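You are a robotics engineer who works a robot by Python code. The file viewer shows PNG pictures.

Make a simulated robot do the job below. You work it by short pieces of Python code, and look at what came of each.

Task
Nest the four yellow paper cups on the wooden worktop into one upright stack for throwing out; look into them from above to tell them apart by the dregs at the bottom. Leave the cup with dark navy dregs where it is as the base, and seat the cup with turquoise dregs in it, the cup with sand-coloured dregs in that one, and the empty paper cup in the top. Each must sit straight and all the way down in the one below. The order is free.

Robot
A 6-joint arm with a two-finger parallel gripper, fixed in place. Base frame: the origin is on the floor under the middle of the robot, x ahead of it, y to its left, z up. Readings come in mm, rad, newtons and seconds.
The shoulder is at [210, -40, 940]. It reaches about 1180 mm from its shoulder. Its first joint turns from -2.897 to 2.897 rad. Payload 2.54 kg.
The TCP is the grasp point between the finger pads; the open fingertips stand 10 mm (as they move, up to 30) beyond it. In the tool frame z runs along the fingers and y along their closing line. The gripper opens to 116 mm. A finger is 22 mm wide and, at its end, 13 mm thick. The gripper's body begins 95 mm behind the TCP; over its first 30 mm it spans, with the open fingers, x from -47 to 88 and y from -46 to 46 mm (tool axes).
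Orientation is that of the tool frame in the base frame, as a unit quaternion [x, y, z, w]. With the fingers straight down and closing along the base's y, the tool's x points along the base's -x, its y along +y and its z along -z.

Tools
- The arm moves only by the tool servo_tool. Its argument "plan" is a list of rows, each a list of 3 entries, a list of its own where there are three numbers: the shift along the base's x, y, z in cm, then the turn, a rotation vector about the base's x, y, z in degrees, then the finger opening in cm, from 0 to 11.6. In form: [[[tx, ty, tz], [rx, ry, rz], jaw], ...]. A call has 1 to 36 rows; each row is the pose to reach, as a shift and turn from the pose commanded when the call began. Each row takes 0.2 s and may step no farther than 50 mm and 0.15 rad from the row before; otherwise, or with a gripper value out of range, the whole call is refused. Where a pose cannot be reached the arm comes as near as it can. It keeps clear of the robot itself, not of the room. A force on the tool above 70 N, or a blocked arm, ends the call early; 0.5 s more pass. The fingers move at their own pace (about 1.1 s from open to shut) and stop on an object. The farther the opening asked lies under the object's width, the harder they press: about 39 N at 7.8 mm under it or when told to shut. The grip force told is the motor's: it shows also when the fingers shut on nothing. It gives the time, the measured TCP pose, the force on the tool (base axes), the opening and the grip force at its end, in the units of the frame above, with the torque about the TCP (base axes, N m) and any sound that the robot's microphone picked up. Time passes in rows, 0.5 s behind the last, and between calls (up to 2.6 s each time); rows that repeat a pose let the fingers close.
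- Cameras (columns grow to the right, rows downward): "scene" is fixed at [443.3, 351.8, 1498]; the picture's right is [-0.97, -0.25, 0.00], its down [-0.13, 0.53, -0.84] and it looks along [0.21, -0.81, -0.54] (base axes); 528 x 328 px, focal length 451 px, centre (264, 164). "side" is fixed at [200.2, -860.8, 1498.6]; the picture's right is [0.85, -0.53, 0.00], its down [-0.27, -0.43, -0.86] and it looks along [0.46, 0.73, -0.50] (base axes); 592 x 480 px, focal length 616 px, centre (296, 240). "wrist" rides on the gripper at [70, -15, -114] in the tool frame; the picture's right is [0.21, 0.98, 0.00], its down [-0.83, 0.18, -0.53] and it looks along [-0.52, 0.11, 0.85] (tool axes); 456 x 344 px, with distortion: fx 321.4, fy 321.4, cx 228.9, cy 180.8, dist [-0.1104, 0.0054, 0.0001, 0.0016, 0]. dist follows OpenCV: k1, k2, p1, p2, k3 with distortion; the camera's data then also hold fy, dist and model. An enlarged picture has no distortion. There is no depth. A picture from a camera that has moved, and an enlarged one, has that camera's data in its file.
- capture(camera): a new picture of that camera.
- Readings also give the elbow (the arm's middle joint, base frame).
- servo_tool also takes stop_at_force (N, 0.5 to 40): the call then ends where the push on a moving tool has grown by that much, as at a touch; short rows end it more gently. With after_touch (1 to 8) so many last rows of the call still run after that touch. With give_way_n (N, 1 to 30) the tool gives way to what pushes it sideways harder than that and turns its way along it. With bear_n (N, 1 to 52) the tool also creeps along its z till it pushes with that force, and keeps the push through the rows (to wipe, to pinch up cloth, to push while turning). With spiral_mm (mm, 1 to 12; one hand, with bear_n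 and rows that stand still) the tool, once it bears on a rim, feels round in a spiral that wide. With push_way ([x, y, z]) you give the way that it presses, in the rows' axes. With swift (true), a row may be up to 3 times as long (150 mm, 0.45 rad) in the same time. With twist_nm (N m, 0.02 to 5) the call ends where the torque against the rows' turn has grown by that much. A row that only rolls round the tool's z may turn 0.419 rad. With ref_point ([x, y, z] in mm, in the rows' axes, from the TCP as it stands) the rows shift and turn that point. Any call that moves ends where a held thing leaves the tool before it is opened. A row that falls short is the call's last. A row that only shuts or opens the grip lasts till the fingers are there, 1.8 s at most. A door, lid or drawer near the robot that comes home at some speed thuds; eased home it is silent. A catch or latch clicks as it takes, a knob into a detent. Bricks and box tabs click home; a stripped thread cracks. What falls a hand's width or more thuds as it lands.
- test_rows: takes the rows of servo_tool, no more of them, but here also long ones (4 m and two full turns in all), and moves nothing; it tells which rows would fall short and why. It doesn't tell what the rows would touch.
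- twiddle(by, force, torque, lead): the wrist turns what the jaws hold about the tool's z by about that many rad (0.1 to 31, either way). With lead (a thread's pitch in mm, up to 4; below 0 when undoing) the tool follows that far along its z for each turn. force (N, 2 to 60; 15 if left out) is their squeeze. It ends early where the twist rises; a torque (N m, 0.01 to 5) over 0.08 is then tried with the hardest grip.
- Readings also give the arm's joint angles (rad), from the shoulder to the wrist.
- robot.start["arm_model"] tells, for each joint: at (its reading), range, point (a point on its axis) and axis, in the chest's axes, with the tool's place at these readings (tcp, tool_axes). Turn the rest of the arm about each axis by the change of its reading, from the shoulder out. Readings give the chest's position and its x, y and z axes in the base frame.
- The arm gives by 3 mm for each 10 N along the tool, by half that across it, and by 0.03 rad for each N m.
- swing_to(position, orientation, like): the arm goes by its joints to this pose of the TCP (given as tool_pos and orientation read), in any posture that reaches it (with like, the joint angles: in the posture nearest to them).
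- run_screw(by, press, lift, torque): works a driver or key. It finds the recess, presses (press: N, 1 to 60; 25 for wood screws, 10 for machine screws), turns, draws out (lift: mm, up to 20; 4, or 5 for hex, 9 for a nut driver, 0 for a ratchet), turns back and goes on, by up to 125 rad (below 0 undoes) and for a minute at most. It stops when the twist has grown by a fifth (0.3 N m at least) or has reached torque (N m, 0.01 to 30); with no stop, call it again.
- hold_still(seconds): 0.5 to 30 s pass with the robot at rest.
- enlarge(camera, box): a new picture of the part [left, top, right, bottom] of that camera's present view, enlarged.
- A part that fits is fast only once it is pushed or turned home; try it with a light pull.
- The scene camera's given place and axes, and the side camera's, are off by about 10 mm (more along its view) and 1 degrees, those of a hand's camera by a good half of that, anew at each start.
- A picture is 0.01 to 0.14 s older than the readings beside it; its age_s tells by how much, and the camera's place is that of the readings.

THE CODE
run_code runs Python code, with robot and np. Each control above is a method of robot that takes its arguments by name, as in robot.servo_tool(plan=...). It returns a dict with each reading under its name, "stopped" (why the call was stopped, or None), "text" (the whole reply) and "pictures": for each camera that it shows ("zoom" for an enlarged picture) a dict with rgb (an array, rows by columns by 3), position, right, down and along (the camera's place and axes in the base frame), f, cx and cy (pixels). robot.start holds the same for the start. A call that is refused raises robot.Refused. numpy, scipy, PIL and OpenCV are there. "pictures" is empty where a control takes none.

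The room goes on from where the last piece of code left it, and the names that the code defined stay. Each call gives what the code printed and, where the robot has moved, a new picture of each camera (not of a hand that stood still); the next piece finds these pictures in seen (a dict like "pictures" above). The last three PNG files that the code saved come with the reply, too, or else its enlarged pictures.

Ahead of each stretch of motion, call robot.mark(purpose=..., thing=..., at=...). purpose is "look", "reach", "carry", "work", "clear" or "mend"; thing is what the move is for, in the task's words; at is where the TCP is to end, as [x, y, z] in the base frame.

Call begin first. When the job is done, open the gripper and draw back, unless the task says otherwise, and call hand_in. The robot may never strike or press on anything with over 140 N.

Request:
begin()

```text
The code runs in /workdir/runs/start0.
time_s: 0.0
tool_pos: [329.8, -434.8, 1262.2]
orientation: [0.0, 1.0, 0.0, 0.001]
ft_force: [-0.1, 0.3, -0.2]
ft_torque: [0.01, 0.02, 0.0]
gripper_width: 116.1
grasp_force: 0.0
joint angles: [1.278, -0.141, 0.0, 1.243, 0.0, 1.569, -1.278]
elbow: [189.4, 21.3, 1381.2]
chest position: [210.6, -1.1, 939.5]
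chest axes: [[1.0, -0.0002, -0.0005], [0.0002, 1.0, 0.0009], [0.0005, -0.0009, 1.0]]
at 0 s; pictures: scene, wrist, side
```

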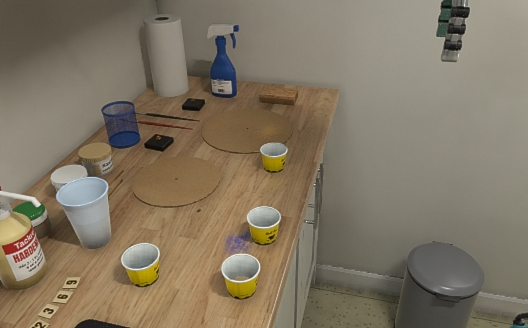

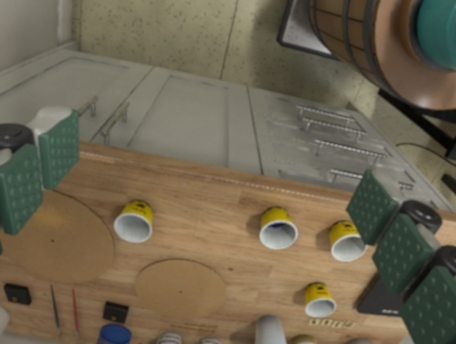

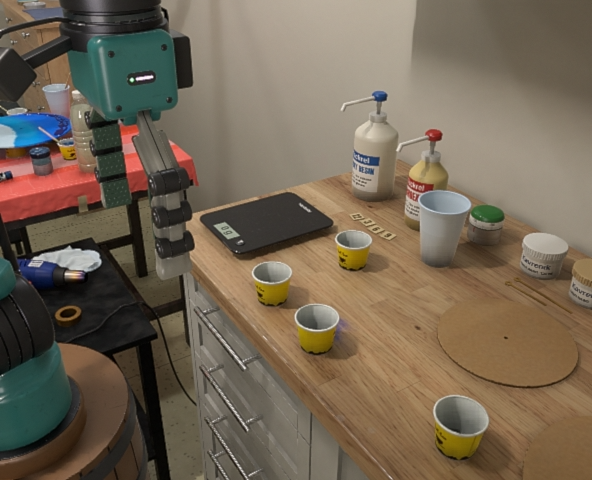

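```python
from PIL import Image
s=robot.start
print({k:v for k,v in s.items() if k not in('pictures',)})
for c,p in s['pictures'].items():
    print(c,{k:(v if k!='rgb' else v.shape) for k,v in p.items()})
z1=robot.enlarge(camera='side',box=[230,210,390,370])['pictures']['zoom']
z2=robot.enlarge(camera='scene',box=[100,190,300,310])['pictures']['zoom']
z3=robot.enlarge(camera='wrist',box=[240,195,390,330])['pictures']['zoom']
for z in (z1,z2,z3): print({k:(v if k!='rgb' else v.shape) for k,v in z.items()})
```

```text
{'stopped': None, 'text': 'time_s: 0.0\ntool_pos: [329.8, -434.8, 1262.2]\norientation: [0.0, 1.0, 0.0, 0.001]\nft_force: [-0.1, 0.3, -0.2]\nft_torque: [0.01, 0.02, 0.0]\ngripper_width: 116.1\ngrasp_force: 0.0\njoint angles: [1.278, -0.141, 0.0, 1.243, 0.0, 1.569, -1.278]\nelbow: [189.4, 21.3, 1381.2]\nchest position: [210.6, -1.1, 939.5]\nchest axes: [[1.0, -0.0002, -0.0005], [0.0002, 1.0, 0.0009], [0.0005, -0.0009, 1.0]]', 'time_s': 0.0, 'tool_pos': [329.8, -434.8, 1262.2], 'orientation': [0.0, 1.0, 0.0, 0.001], 'ft_force': [-0.1, 0.3, -0.2], 'ft_torque': [0.01, 0.02, 0.0], 'gripper_width': 116.1, 'grasp_force': 0.0, 'joint angles': [1.278, -0.141, 0.0, 1.243, 0.0, 1.569, -1.278], 'elbow': [189.4, 21.3, 1381.2], 'chest position': [210.6, -1.1, 939.5], 'chest axes': [[1.0, -0.0002, -0.0005], [0.0002, 1.0, 0.0009], [0.0005, -0.0009, 1.0]], 'arm_model': {'at': [1.27706, -0.14137, 0.0, 1.2418, -0.00017, 1.56923, -1.27671], 'range': [[-2.86234, 2.86234], [-0.90757, 1.46608], [0.0, 0.0], [0.48869, 2.9147], [-2.86234, 2.86234], [-2.00713, 2.00713], [-3.00197, 3.00197]], 'point': [[-0.4, -39.3, -159.2], [-0.5, -39.1, 0.8], [-6.0, -21.0, 133.0], [-18.9, 21.3, 441.5], [89.3, -336.2, 569.4], [118.2, -431.9, 569.5], [118.3, -432.1, 504.5]], 'axis': [[0.0005, -0.0009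, -1.0], [0.0, 0.0, 0.0], [0.0, 0.0, 0.0], [0.0, 0.0, 0.0], [0.2896, -0.9572, 0.001], [0.9572, 0.2896, 0.0001], [0.0008, -0.0024, -1.0]], 'slides': [False, False, False, False, False, False, False], 'tcp': [118.4, -432.5, 324.5], 'tool_axes': [[-1.0, 0.0003, -0.0008], [0.0003, 1.0, -0.0024], [0.0008, -0.0024, -1.0]]}}
scene {'position': array([ 443.3,  351.8, 1498. ]), 'right': array([-0.9692, -0.2461,  0.    ]), 'down': array([-0.1336,  0.526 , -0.84  ]), 'along': array([ 0.2067, -0.8141, -0.5427]), 'f': 450.6, 'cx': 264.0, 'cy': 164.0, 'age_s': 0.021, 'rgb': (328, 528, 3)}
wrist {'position': array([ 258.9, -448.8, 1376.3]), 'right': array([-0.2143,  0.9768, -0.0012]), 'down': array([0.826 , 0.1819, 0.5335]), 'along': array([ 0.5213,  0.1134, -0.8457]), 'f': 321.4, 'cx': 228.9, 'cy': 180.8, 'fy': 321.4, 'dist': array([-1.104e-01,  5.400e-03,  1.000e-04,  1.600e-03,  0.000e+00]), 'model': 'radial', 'age_s': 0.039, 'rgb': (344, 456, 3)}
side {'position': array([ 200.2, -860.8, 1498.6]), 'right': array([ 0.847 , -0.5316,  0.    ]), 'down': array([-0.2672, -0.4258, -0.8645]), 'along': array([ 0.4596,  0.7322, -0.5027]), 'f': 615.6, 'cx': 296.0, 'cy': 240.0, 'age_s': 0.029, 'rgb': (480, 592, 3)}
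{'position': array([ 200.2, -860.8, 1498.6]), 'right': array([ 0.847 , -0.5316,  0.    ]), 'down': array([-0.2672, -0.4258, -0.8645]), 'along': array([ 0.4596,  0.7322, -0.5027]), 'f': 1846.8, 'cx': 254.0, 'cy': 90.0, 'age_s': 0.029, 'rgb': (480, 592, 3)}
{'position': array([ 443.3,  351.8, 1498. ]), 'right': array([-0.9692, -0.2461,  0.    ]), 'down': array([-0.1336,  0.526 , -0.84  ]), 'along': array([ 0.2067, -0.8141, -0.5427]), 'f': 1189.5, 'cx': 433.0, 'cy': -63.0, 'age_s': 0.021, 'rgb': (328, 528, 3)}
{'position': array([ 258.9, -448.8, 1376.3]), 'right': array([-0.2143,  0.9768, -0.0012]), 'down': array([0.826 , 0.1819, 0.5335]), 'along': array([ 0.5213,  0.1134, -0.8457]), 'f': 776.6, 'cx': 8.9, 'cy': -34.4, 'age_s': 0.039, 'rgb': (347, 456, 3)}
at 0 s; pictures: 002_zoom.png, 003_zoom.png, 004_zoom.png
```

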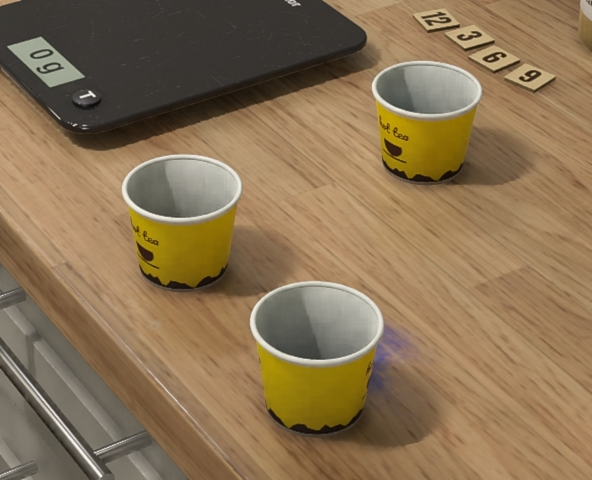

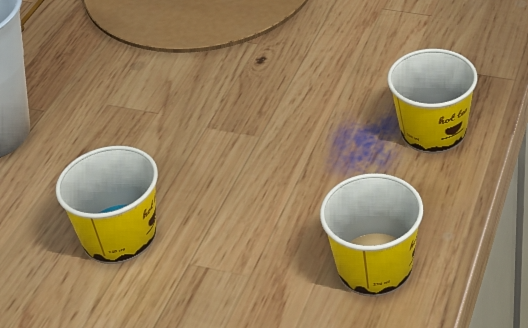

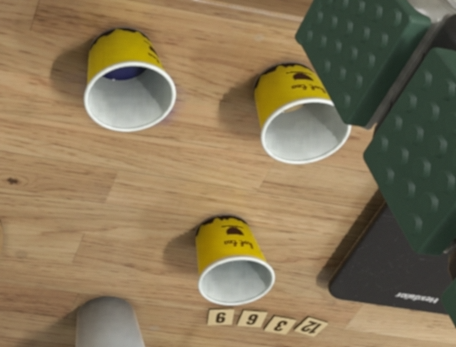

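```python
import os, cv2
px={'scene':{'N':(264,225),'S':(241,275),'T':(141,264),'E':(274,157)},
    'side':{'N':(317,328),'S':(272,283),'T':(353,250),'E':(460,427)},
    'wrist':{'N':(278,229),'S':(347,241),'T':(320,300),'E':(134,222)}}
Z={}
for cam in px:
    for k,(u,v) in px[cam].items():
        hw,hh={'scene':(48,30),'side':(50,40),'wrist':(42,32)}[cam]
        Z[cam,k]=robot.enlarge(camera=cam,box=[u-hw,v-hh,u+hw,v+hh])['pictures']['zoom']
for cam in px:
    ims=[Z[cam,k]['rgb'] for k in 'NSTE']
    print([i.shape for i in ims])
    h=min(i.shape[0] for i in ims); w=min(i.shape[1] for i in ims)
    ims=[i[:h,:w] for i in ims]
    Image.fromarray(np.vstack([np.hstack(ims[:2]),np.hstack(ims[2:])]).astype(np.uint8)).save(f'{cam}_all.png')
```

```text
[(328, 528, 3), (328, 528, 3), (328, 528, 3), (328, 528, 3)]
[(480, 592, 3), (480, 592, 3), (480, 592, 3), (480, 592, 3)]
[(347, 456, 3), (347, 456, 3), (347, 456, 3), (347, 456, 3)]
at 0 s; pictures: scene_all.png, side_all.png, wrist_all.png
```

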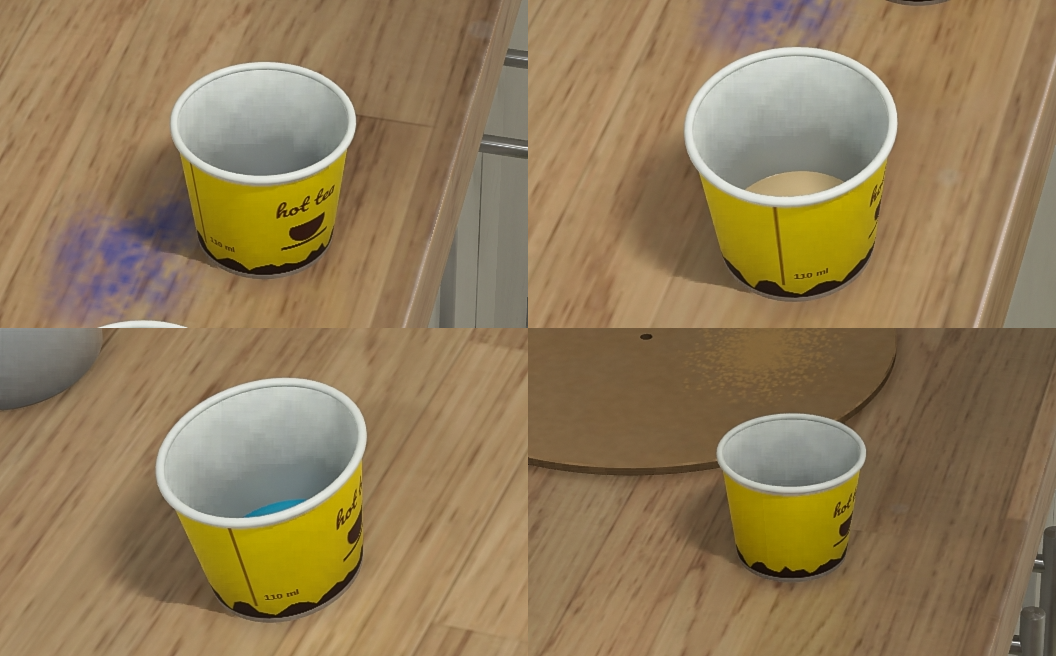

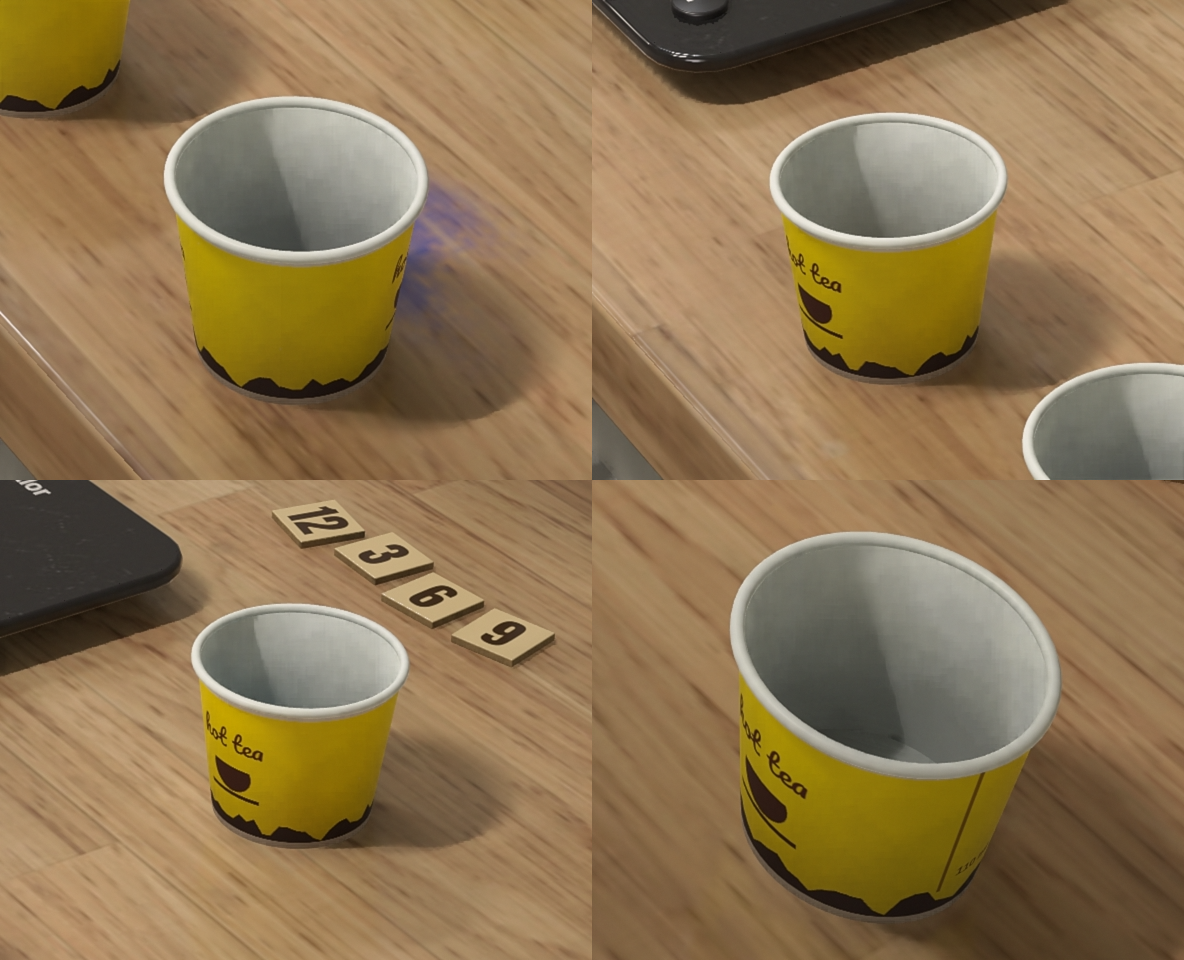

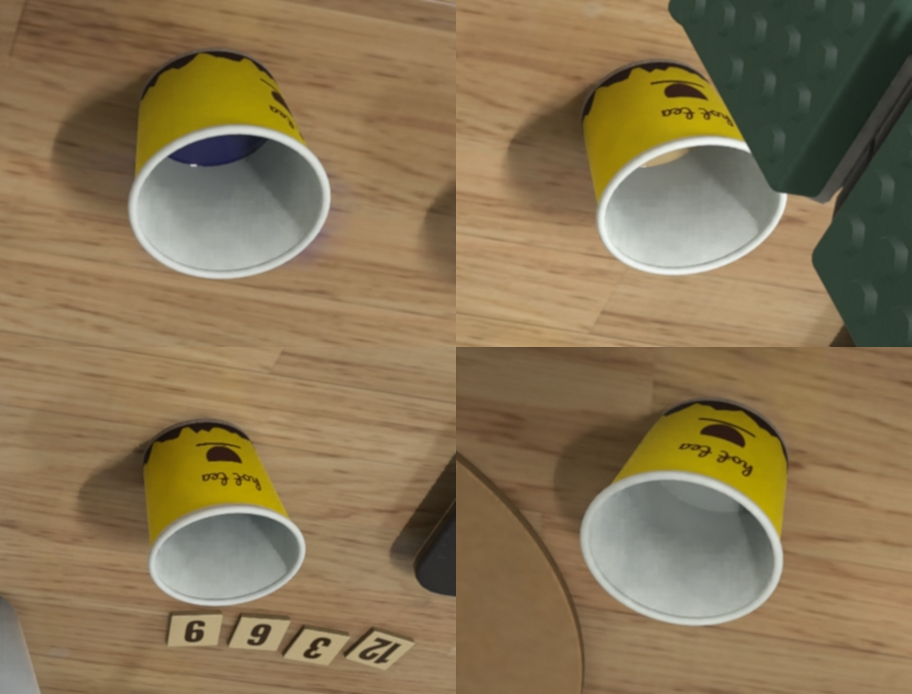

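```python
from scipy.optimize import least_squares
from scipy.spatial.transform import Rotation as Rot
from scipy import ndimage as ndi
def rim_pts(p,seed=None,thr=0.2):
    im=p['rgb'].astype(float)
    im=cv2.GaussianBlur(im,(0,0),0.8)
    sat=(im[...,0]-im[...,2])/(im.max(2)+1)
    m=(sat<thr)
    m=ndi.binary_opening(m,iterations=2)
    lab,n=ndi.label(m)
    H,W=m.shape
    l=lab[int(seed[1]),int(seed[0])]
    mm=ndi.binary_fill_holes(lab==l)
    c=max(cv2.findContours(mm.astype(np.uint8),cv2.RETR_EXTERNAL,cv2.CHAIN_APPROX_NONE)[0],key=len)[:,0,:].astype(float)
    return c
seeds={'scene':{'N':(262,110),'S':(262,110),'T':(262,110),'E':(262,120)},
 'side':{'N':(320,160),'S':(320,160),'T':(320,170),'E':(320,160)},
 'wrist':{'N':(228,220),'S':(228,220),'T':(228,220),'E':(228,220)}}
C={}
for cam in px:
    ims=[]
    for k in 'NSTE':
        p=Z[cam,k]; c=rim_pts(p,seeds[cam][k])
        if (cam,k)==('wrist','S'):
            c=c[(c[:,1]>200)&(c[:,0]<335)|((c[:,0]<270)&(c[:,1]>130))]
        C[cam,k]=c
        im=p['rgb'].astype(np.uint8).copy()
        for q in c: im[int(q[1]),int(q[0])]=(255,0,0)
        ims.append(im)
        print(cam,k,len(c),cv2.fitEllipse(c.astype(np.float32)))
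    Image.fromarray(np.vstack([np.hstack(ims[:2]),np.hstack(ims[2:])])).save(f'{cam}_all.png')
```

```text
scene N 442 ((262.5693054199219, 122.4413833618164), (121.6111831665039, 185.2867431640625), 88.69053649902344)
scene S 530 ((262.2330322265625, 125.80294036865234), (157.88677978515625, 212.99609375), 84.5335464477539)
scene T 512 ((260.5166320800781, 123.98985290527344), (141.26885986328125, 215.39724731445312), 73.21800994873047)
scene E 338 ((263.0160827636719, 124.8576431274414), (79.76844024658203, 148.65966796875), 89.6940689086914)
side N 891 ((313.4063415527344, 191.6170196533203), (181.8762664794922, 302.4056091308594), 110.2554702758789)
side S 543 ((295.547607421875, 179.64920043945312), (134.20648193359375, 236.56625366210938), 88.5843505859375)
side T 487 ((299.4027404785156, 179.6933135986328), (112.12765502929688, 217.37985229492188), 93.29890441894531)
side E 818 ((302.8983459472656, 174.25491333007812), (232.75186157226562, 338.0722961425781), 108.30293273925781)
wrist N 510 ((229.44590759277344, 202.05645751953125), (151.59564208984375, 203.66954040527344), 82.67382049560547)
wrist S 379 ((235.52447509765625, 205.66444396972656), (132.95504760742188, 193.16529846191406), 74.6369857788086)
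wrist T 371 ((226.4208984375, 208.45831298828125), (98.21839141845703, 157.8614501953125), 81.24527740478516)
wrist E 506 ((225.05406188964844, 201.1934356689453), (149.37289428710938, 204.87709045410156), 104.32759857177734)
at 0 s; pictures: scene_all.png, side_all.png, wrist_all.png
```

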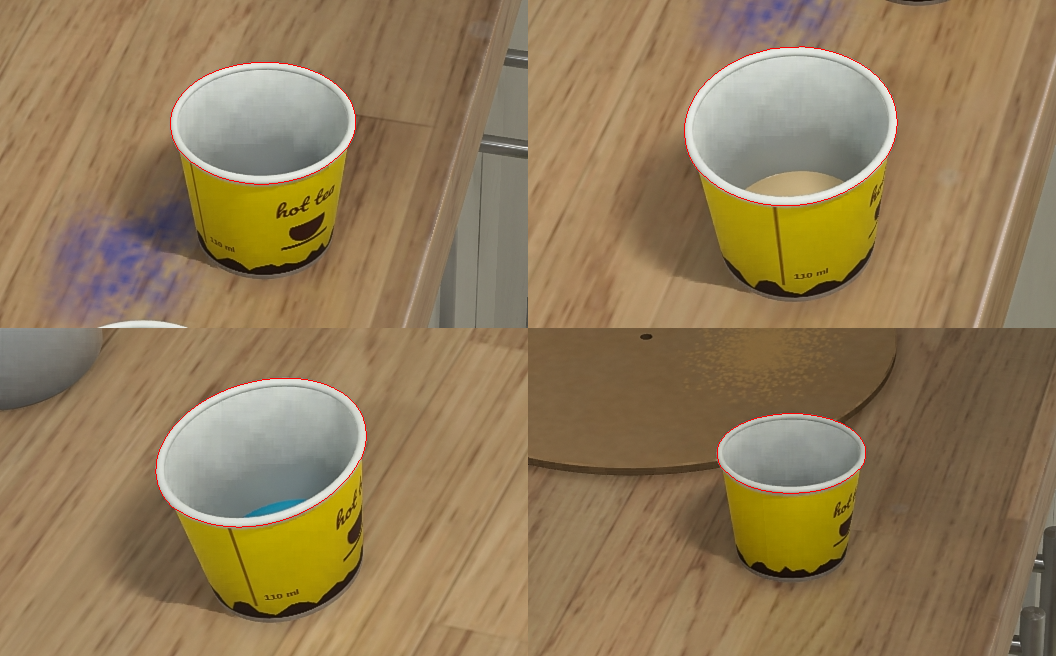

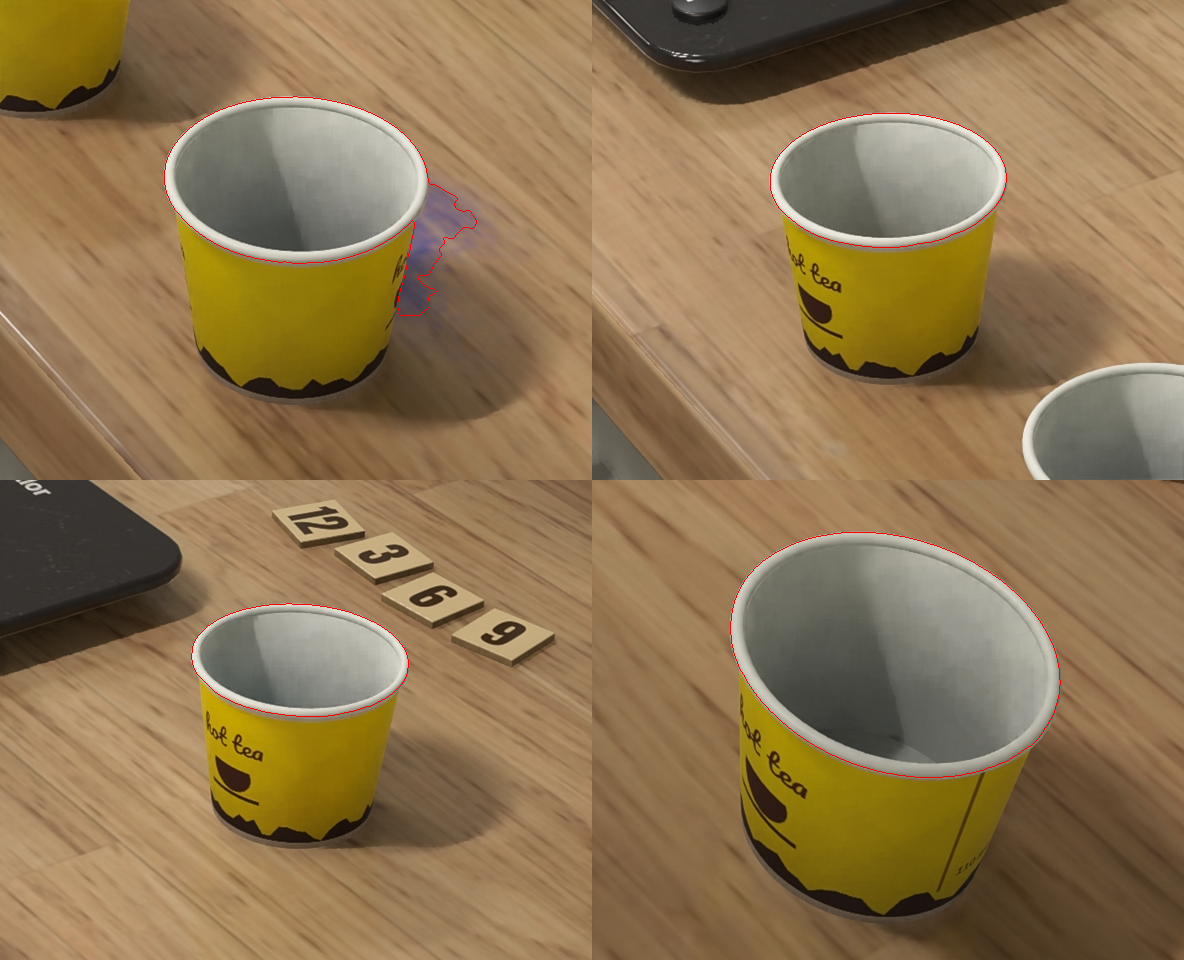

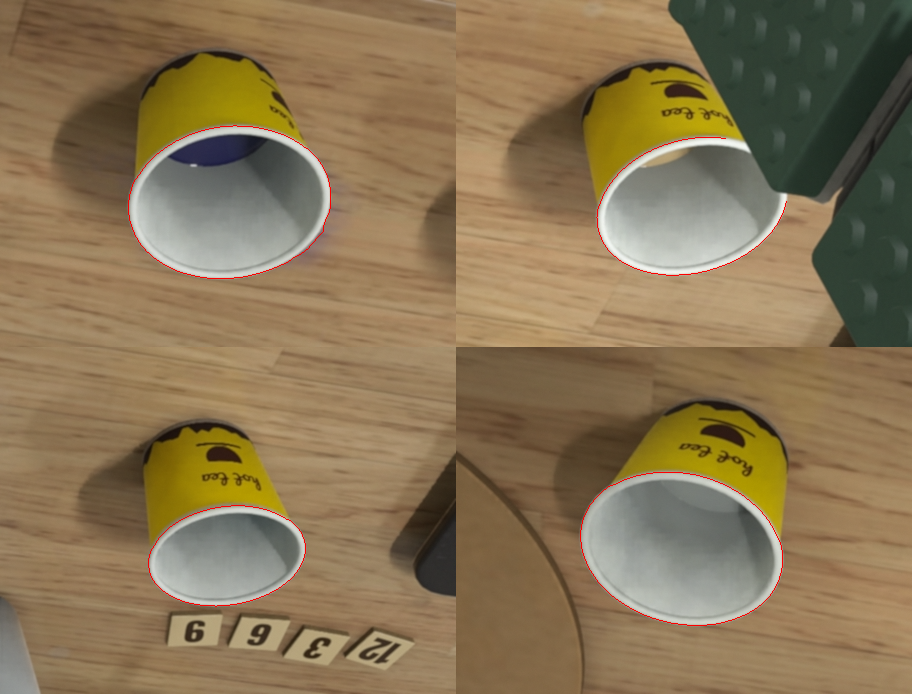

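```python
c=C['side','N']; C['side','N']=c[~((c[:,0]>392)&(c[:,1]>172))]
c=C['wrist','N']; C['wrist','N']=c[~((c[:,0]>295)&(c[:,1]>190))]
def rays(p,uv):
    uv=np.atleast_2d(np.array(uv,float))
    x=(uv[:,0]+.5-p['cx'])/p['f']; y=(uv[:,1]+.5-p['cy'])/p['f']
    d=np.stack([x,y,np.ones_like(x)],1)
    return d/np.linalg.norm(d,axis=1)[:,None]
def camRT(p,e):
    M=np.stack([p['right'],p['down'],p['along']],1)
    return M@Rot.from_rotvec(e[3:]).as_matrix(), p['position']+M@e[:3]
def ring_res(p,e,uv,c,R,a):
    M,o=camRT(p,e); d=rays(p,uv)@M.T
    t=(c[2]-o[2])/d[:,2]; P=o+d*t[:,None]-c
    rho=np.linalg.norm(P[:,:2],axis=1); n=P/rho[:,None]
    tg=np.stack([-n[:,1],n[:,0],0*rho],1); w=np.cross(d,tg); w/=np.linalg.norm(w,axis=1)[:,None]
    return (rho-R)*np.abs((w*n).sum(1))-a
def proj(p,e,P):
    M,o=camRT(p,e); q=(np.atleast_2d(P)-o)@M
    return np.stack([q[:,0]/q[:,2]*p['f']+p['cx']-.5,q[:,1]/q[:,2]*p['f']+p['cy']-.5],1)
def tri(obs):
    A=np.zeros((3,3));b=np.zeros(3)
    for p,e,uv in obs:
        M,o=camRT(p,e); d=(rays(p,uv)@M.T)[0]; Q=np.eye(3)-np.outer(d,d); A+=Q;b+=Q@o
    return np.linalg.solve(A,b)
e0=np.zeros(6)
P0={k:tri([(Z[cam,k],e0,cv2.fitEllipse(C[cam,k].astype(np.float32))[0]) for cam in px]) for k in 'NSTE'}
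print(P0)
OBS=[(cam,k,Z[cam,k],C[cam,k]) for cam in px for k in 'NSTE']
cams=['scene','side','wrist']
def unpack(x):
    P={k:np.array([x[2*i],x[2*i+1],x[8]]) for i,k in enumerate('NSTE')}
    E={c:x[11+6*i:17+6*i] for i,c in enumerate(cams)}
    return P,x[9],x[10],E
def res(x):
    P,R,a,E=unpack(x); r=[]
    for cam,k,p,c in OBS:
        r.append(ring_res(p,E[cam],c,P[k],R,a)/0.2*np.sqrt(6/len(c)))
    for cam in cams:
        sc=0.55 if cam=='wrist' else 1
        r.append(E[cam]/(sc*np.array([6,6,10,.01,.01,.01])))
    r.append([(a-1.4)/0.5])
    return np.concatenate(r)
x0=np.r_[np.concatenate([P0[k][:2] for k in 'NSTE']),np.mean([P0[k][2] for k in P0]),30,1.4,np.zeros(18)]
sol=least_squares(res,x0,x_scale='jac'); P,R,a,E=unpack(sol.x)
np.set_printoptions(precision=3,suppress=True)
print(P,R,a,E,sol.cost); print(np.sqrt(np.diag(np.linalg.inv(sol.jac.T@sol.jac)))[:11])
for cam,k,p,c in OBS: 
    r=ring_res(p,E[cam],c,P[k],R,a); print(cam,k,r.mean().round(2),r.std().round(2))
```

```text
{'N': array([ 603.51315673, -281.49174563,  958.54671062]), 'S': array([ 607.6593419 , -146.36413921,  959.21966836]), 'T': array([ 780.22693197, -131.93253651,  959.18624911]), 'E': array([ 641.58156298, -527.80336769,  958.76095141])}
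{'N': array([ 607.505, -284.709,  959.937]), 'S': array([ 612.429, -150.071,  959.937]), 'T': array([ 786.384, -135.922,  959.937]), 'E': array([ 645.398, -529.93 ,  959.937])} 30.761307778870545 1.1962658499157517 {'scene': array([ 6.387, -2.454, -6.438,  0.003, -0.009,  0.014]), 'side': array([-0.511, -2.793, -4.037, -0.004,  0.01 , -0.001]), 'wrist': array([-0.261,  0.662,  7.582, -0.003,  0.003,  0.004])} 21.173738116951572
[3.925 3.393 3.981 3.964 5.181 4.355 4.278 3.54  4.721 0.336 0.13 ]
scene N 0.05 0.13
scene S 0.02 0.12
scene T 0.01 0.13
scene E 0.03 0.16
side N -0.0 0.11
side S -0.07 0.12
side T -0.12 0.11
side E -0.05 0.08
wrist N 0.05 0.14
wrist S 0.04 0.11
wrist T 0.06 0.15
wrist E -0.02 0.12
at 0 s; pictures: none, as the robot has not moved
```

```python
base={('side','N'):[(296,404),(250,399),(220,386),(200,364),(340,397),(372,379),(387,356)],
('side','S'):[(298,384),(250,377),(218,355),(350,374),(380,353)],
('side','T'):[(292,368),(245,360),(215,339),(340,360),(368,338)],
('side','E'):[(300,441),(230,428),(180,396),(155,360),(360,424)],
('scene','N'):[(264,277),(225,270),(200,250),(305,268),(326,250)],
('scene','S'):[(272,301),(230,293),(200,269),(315,291),(340,268)],
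('scene','T'):[(272,294),(235,288),(211,268),(320,282),(355,251)]}
def r2(x):
    return np.concatenate([ring_res(Z[kk],E[kk[0]],v,P[kk[1]]-[0,0,x[0]],x[1],0) for kk,v in base.items()])
s2=least_squares(r2,[55,23]); print(s2.x,s2.fun)
Hc,Rb=s2.x
th=np.linspace(0,2*np.pi,200)
def circ(c,r): return c+np.stack([r*np.cos(th),r*np.sin(th),0*th],1)
ims=[]
for k in 'NSTE':
    p=Z['side',k]; im=p['rgb'].astype(np.uint8).copy()
    for dz,r in [(0,R),(Hc,Rb),(10,29.6-(29.6-Rb)*10/Hc),(30,29.6-(29.6-Rb)*30/Hc)]:
        for q in proj(p,E['side'],circ(P[k]-[0,0,dz],r)): im[int(round(q[1])),int(round(q[0]))]=(255,0,0)
    ims.append(im)
Image.fromarray(np.vstack([np.hstack(ims[:2]),np.hstack(ims[2:])])).save('o.png')
g1=robot.enlarge(camera='side',box=[50,90,250,290])['pictures']['zoom']
g2=robot.enlarge(camera='scene',box=[400,0,510,70])['pictures']['zoom']
Image.fromarray(g1['rgb']).resize((1184,960),Image.LANCZOS).save('g1.png');Image.fromarray(g2['rgb']).resize((1056,656),Image.LANCZOS).save('g2.png')
```

```text
[50.683 24.463] [-0.057  0.348  0.621  0.222  0.07   0.192  0.102  0.062  0.265  0.096
  0.179  0.372  0.168  0.601  0.449 -0.168 -0.303 -0.489 -0.441 -0.338
 -0.467 -0.156 -0.58  -0.152  0.319 -0.453 -0.552 -0.194 -0.61  -0.543
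  0.614  0.549 -0.159  0.078  0.624  0.017 -0.18 ]
at 0 s; pictures: o.png, g1.png, g2.png
```

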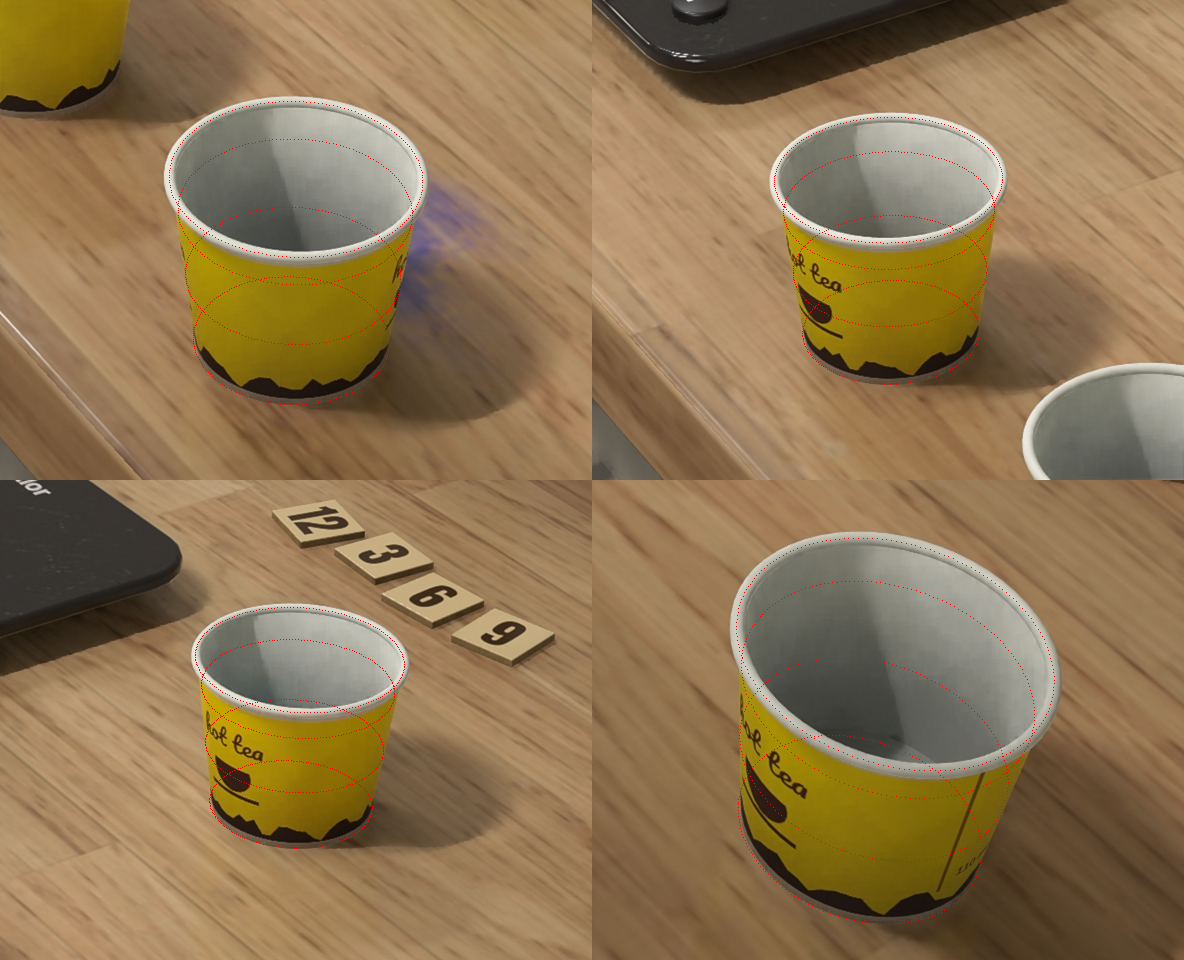

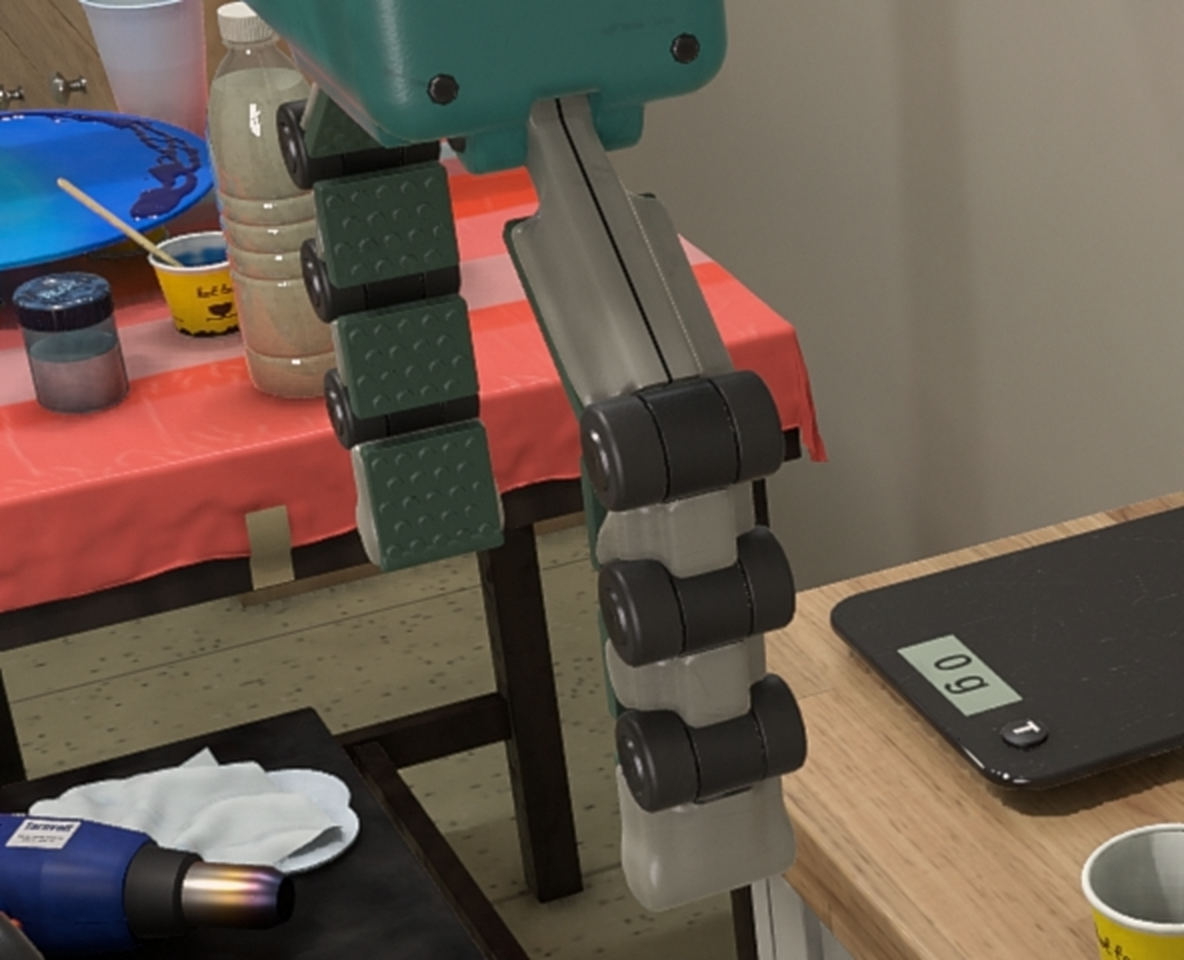

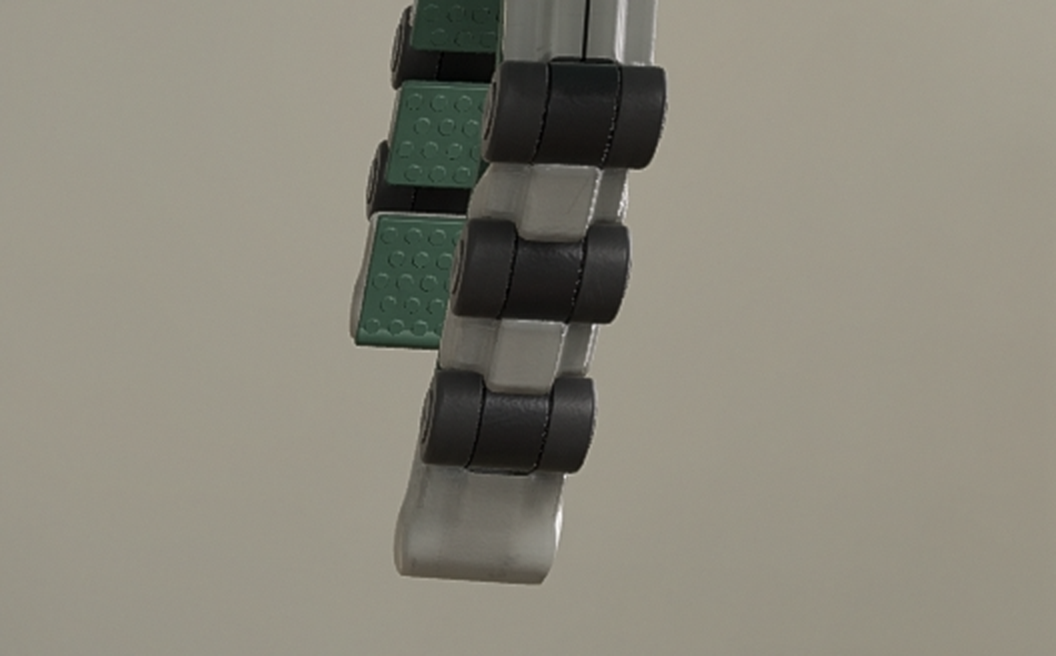

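```python
SP=s['pictures']
for n,a_,b_ in [('red nozzle',(399,150),(38,205)),('plastic cup rim',(445,202),(83,191)),('red pump',(434,134),(-8,190))]:
    print(n,tri([(SP['side'],E['side'],a_),(SP['scene'],E['scene'],b_)]))
f1=robot.enlarge(camera='wrist',box=[0,95,130,195])['pictures']['zoom']
f2=robot.enlarge(camera='wrist',box=[320,155,450,255])['pictures']['zoom']
Image.fromarray(np.hstack([f1['rgb'],f2['rgb']])).resize((1824,f1['rgb'].shape[0]*2),Image.LANCZOS).save('f.png')
def toolM(r): return Rot.from_quat(r['orientation']).as_matrix(), np.array(r['tool_pos'])
Mt,pt=toolM(s)
for sy,p in((-1,f1),(1,f2)):
    print(proj(p,E['wrist'],[pt+Mt@[sx*11,sy*58,10] for sx in(-1,1)])*2+[912*(sy>0),0], proj(p,e0,[pt+Mt@[sx*11,sy*58,10] for sx in(-1,1)])*2+[912*(sy>0),0])
for p,c in((g1,'side'),(g2,'scene')):
    print(c,p['rgb'].shape,proj(p,E[c],[pt+Mt@[sx*11,sy*58,10] for sy in(-1,1) for sx in(-1,1)])*2)
```

```text
red nozzle [ 914.695  -90.912 1082.2  ]
plastic cup rim [ 925.745 -206.005 1024.532]
red pump [ 995.338  -93.012 1096.624]
[[638.013 475.998]
 [630.463 173.339]] [[689.256 494.459]
 [687.372 211.199]]
[[1052.99   363.277]
 [1183.8    107.345]] [[1020.571  372.271]
 [1142.272  129.84 ]]
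side (480, 592, 3) [[774.677 845.98 ]
 [641.472 887.786]
 [515.859 556.901]
 [398.635 586.594]]
scene (328, 528, 3) [[336.036 363.198]
 [458.058 370.381]
 [379.023 570.842]
 [517.663 580.375]]
at 0 s; pictures: f.png
```

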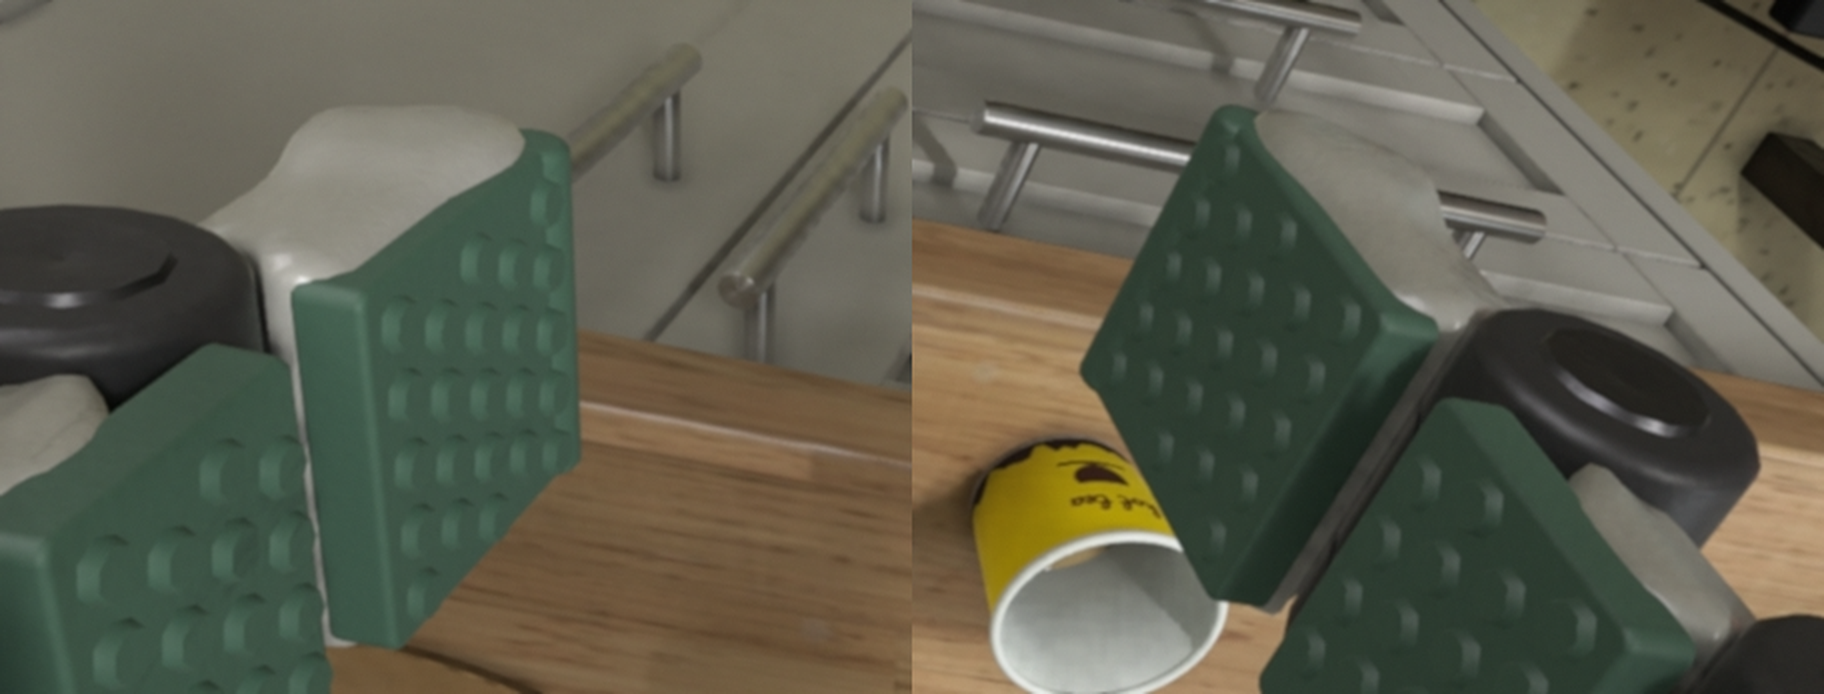

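```python
# pad corner observations: (cam,pic,reading,openingkey,(sx,sy,top),uv)
PO=[]
def addpo(cam,p,r,key,lst,sc=2,off=(0,0)):
    for idx,uv in lst: PO.append((cam,p,r,key,idx,(np.array(uv,float)-off+.5)/sc-.5))
addpo('wrist',f1,s,0,[((-1,-1,0),(580,464)),((1,-1,0),(571,141)),((1,-1,1),(362,292)),((-1,-1,1),(400,647))])
addpo('wrist',f2,s,0,[((-1,1,0),(1080,371)),((1,1,0),(1222,104)),((1,1,1),(1385,322)),((-1,1,1),(1218,598))],off=(912,0))
addpo('side',g1,s,0,[((-1,1,0),(504,544)),((1,1,0),(385,572)),((-1,1,1),(485,421)),((1,1,1),(366,447))])
addpo('scene',g2,s,0,[((-1,-1,0),(356,345)),((-1,-1,1),(378,217))])
NK=1
def res(x):
    P,R,a,E=unpack(x); r=[]
    for cam,k,p,c in OBS:
        r.append(ring_res(p,E[cam],c,P[k],R,a)/0.25*np.sqrt(6/len(c)))
    for cam in cams:
        sc=0.6 if cam=='wrist' else 1
        r.append(E[cam]/(sc*np.array([6,6,14,.01,.01,.01])))
    r.append([(a-1.4)/0.5])
    hw,dg,L=x[29:32]; tz=x[32:]
    r.append([(hw-11)/1,dg/1,(tz[0]-10)/1])
    for cam,p,rd,key,(sx,sy,top),uv in PO:
        Mt,pt=toolM(rd); Q=pt+Mt@[sx*hw,sy*(rd['gripper_width']/2+dg),tz[key]-L*top]
        dist=np.linalg.norm(Q-p['position'])
        r.append((proj(p,E[cam],Q)[0]-uv)*dist/p['f']/(0.4 if cam=='wrist' else 0.8))
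    return np.concatenate(r)
sol=least_squares(res,np.r_[sol.x[:29],11,0,22,10],x_scale='jac'); P,R,a,E=unpack(sol.x)
print(P,R,a,E,sol.cost,sol.x[29:]); print(np.sqrt(np.diag(np.linalg.inv(sol.jac.T@sol.jac)))[:11]); print(sol.fun[-2*len(PO):])
d=(P['T']+[0,0,85]-np.array(s['tool_pos']))/10
print(robot.test_rows(plan=[[list(d),[0,0,0],8.4],[list(d-[0,0,7]),[0,0,0],8.4]])['text'])
```

```text
{'N': array([ 607.473, -282.742,  958.397]), 'S': array([ 611.775, -148.857,  958.397]), 'T': array([ 784.535, -133.884,  958.397]), 'E': array([ 646.19 , -526.207,  958.397])} 30.547158452909613 1.2041553544638657 {'scene': array([ 8.079, -0.023, -2.211,  0.002, -0.011,  0.01 ]), 'side': array([ 1.805, -0.823,  3.801, -0.003,  0.006, -0.003]), 'wrist': array([-0.216,  1.53 , 12.657, -0.003,  0.007, -0.   ])} 27.928949468012593 [10.895  1.049 23.573  9.814]
[2.815 1.738 2.886 2.921 4.565 3.165 3.191 1.302 3.091 0.363 0.157]
[-0.798 -2.011 -1.238 -0.556  1.257  1.577  0.682  1.953  1.094 -1.109
  0.382 -0.184  0.071 -0.617 -1.518  0.985 -0.252 -0.619 -0.011 -0.34
  0.15   0.54  -0.324  0.89  -0.312 -0.39   0.357  0.215]
every row is in reach
at 0 s; pictures: scene, wrist, side
```

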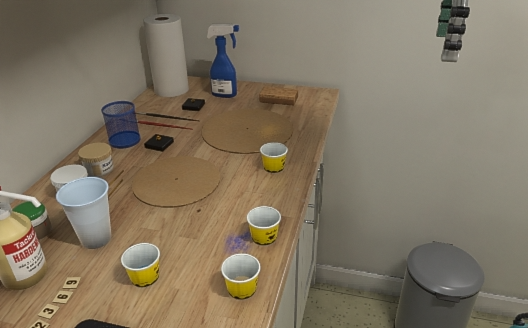

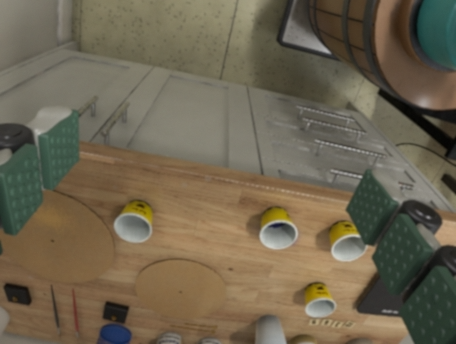

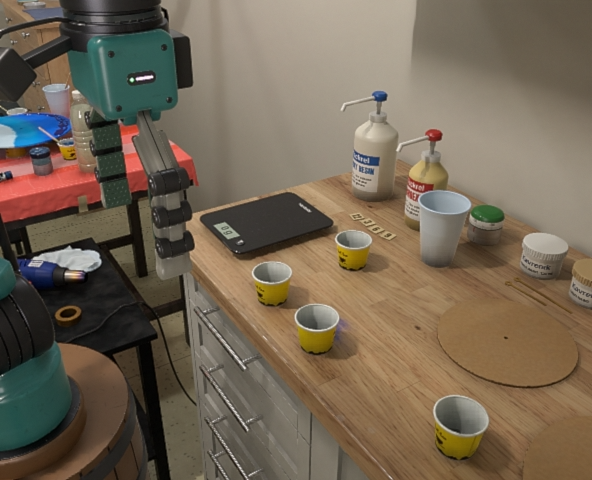

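```python
cmd=np.array(s['tool_pos'],float); jaw=116.
def rows_path(pts,n,j0,j1,ease=True):
    pts=np.array(pts,float); L=np.r_[0,np.cumsum(np.linalg.norm(np.diff(pts,axis=0),axis=1))]
    out=[]
    for i in range(1,n+1):
        u=i/n; w=(0.5-0.5*np.cos(np.pi*u)) if ease else u
        q=np.array([np.interp(w*L[-1],L,pts[:,k]) for k in range(3)])
        out.append([[float(v) for v in (q-pts[0])/10],[0,0,0],float(j1)/10])
    return out
def bez(*cp):
    from math import comb
    cp=np.array(cp,float); n=len(cp)-1; t=np.linspace(0,1,80)[:,None]
    return sum(comb(n,i)*t**i*(1-t)**(n-i)*cp[i] for i in range(n+1))
def go(pts,n,j=None,ease=True,**kw):
    global cmd,jaw,last
    j=jaw if j is None else j
    last=robot.servo_tool(plan=rows_path(pts,n,jaw,j,ease),**kw)
    cmd=np.array(pts[-1],float); jaw=j
    print(last['text'].split('joint angles')[0], 'stopped:',last['stopped'],'| cmd',cmd)
    return last
tgt=np.array([784.5,-134,1015.])
robot.mark(purpose='reach',thing='cup with turquoise dregs',at=[784.5,-134,980])
r1=go(bez(cmd,[700,-190,1150],tgt+[0,0,70],tgt),22,80)
```

```text
time_s: 5.5
tool_pos: [784.3, -132.0, 1016.4]
orientation: [0.0, 1.0, 0.0, 0.0]
ft_force: [0.1, 0.3, 0.4]
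ft_torque: [-0.02, 0.03, 0.0]
gripper_width: 79.8
grasp_force: 0.0
 stopped: None | cmd [ 784.5 -134.  1015. ]
at 5 s; pictures: scene, wrist, side
```

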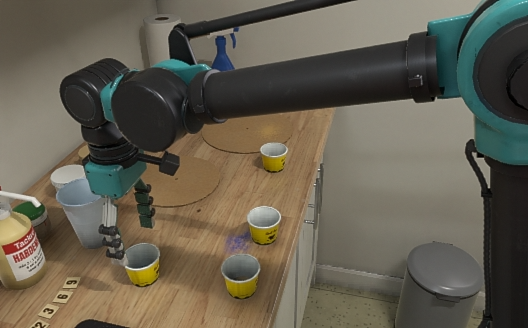

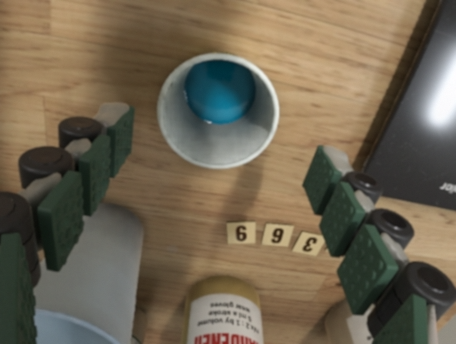

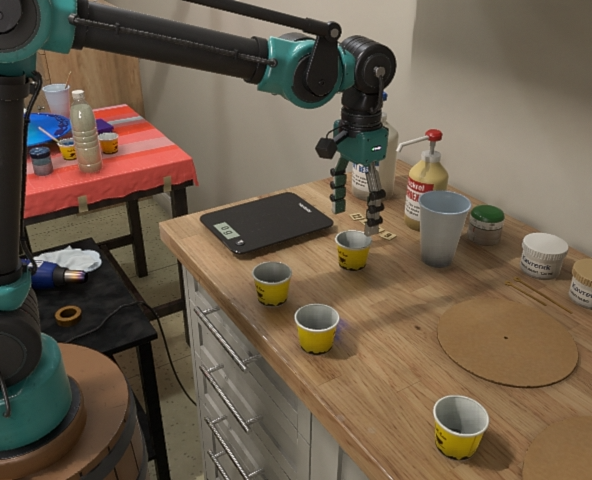

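```python
def zoom(cam,box):
    r=robot.enlarge(camera=cam,box=box); return r['pictures']['zoom'],r
def save2(p,n,sc=2):
    im=p['rgb'] if isinstance(p,dict) else p
    Image.fromarray(im).resize((im.shape[1]*sc,im.shape[0]*sc),Image.LANCZOS).save(n)
w1,rr=zoom('wrist',[125,35,315,180]); print(rr['text'],w1['position'],seen['wrist']['position'],r1['pictures'].keys())
fl,_=zoom('wrist',[60,90,190,190]); fr,_=zoom('wrist',[260,130,390,230])
sd,_=zoom('side',[300,180,420,277]); sc_,_=zoom('scene',[60,195,215,291])
save2(np.hstack([fl['rgb'],fr['rgb']]),'f.png'); save2(sd,'g1.png'); save2(sc_,'g2.png')
```

```text
2.30 times; it has an f, cx and cy of its own [ 713.8 -145.5 1130.5] [ 713.8 -145.5 1130.5] dict_keys([])
at 5 s; pictures: f.png, g1.png, g2.png
```

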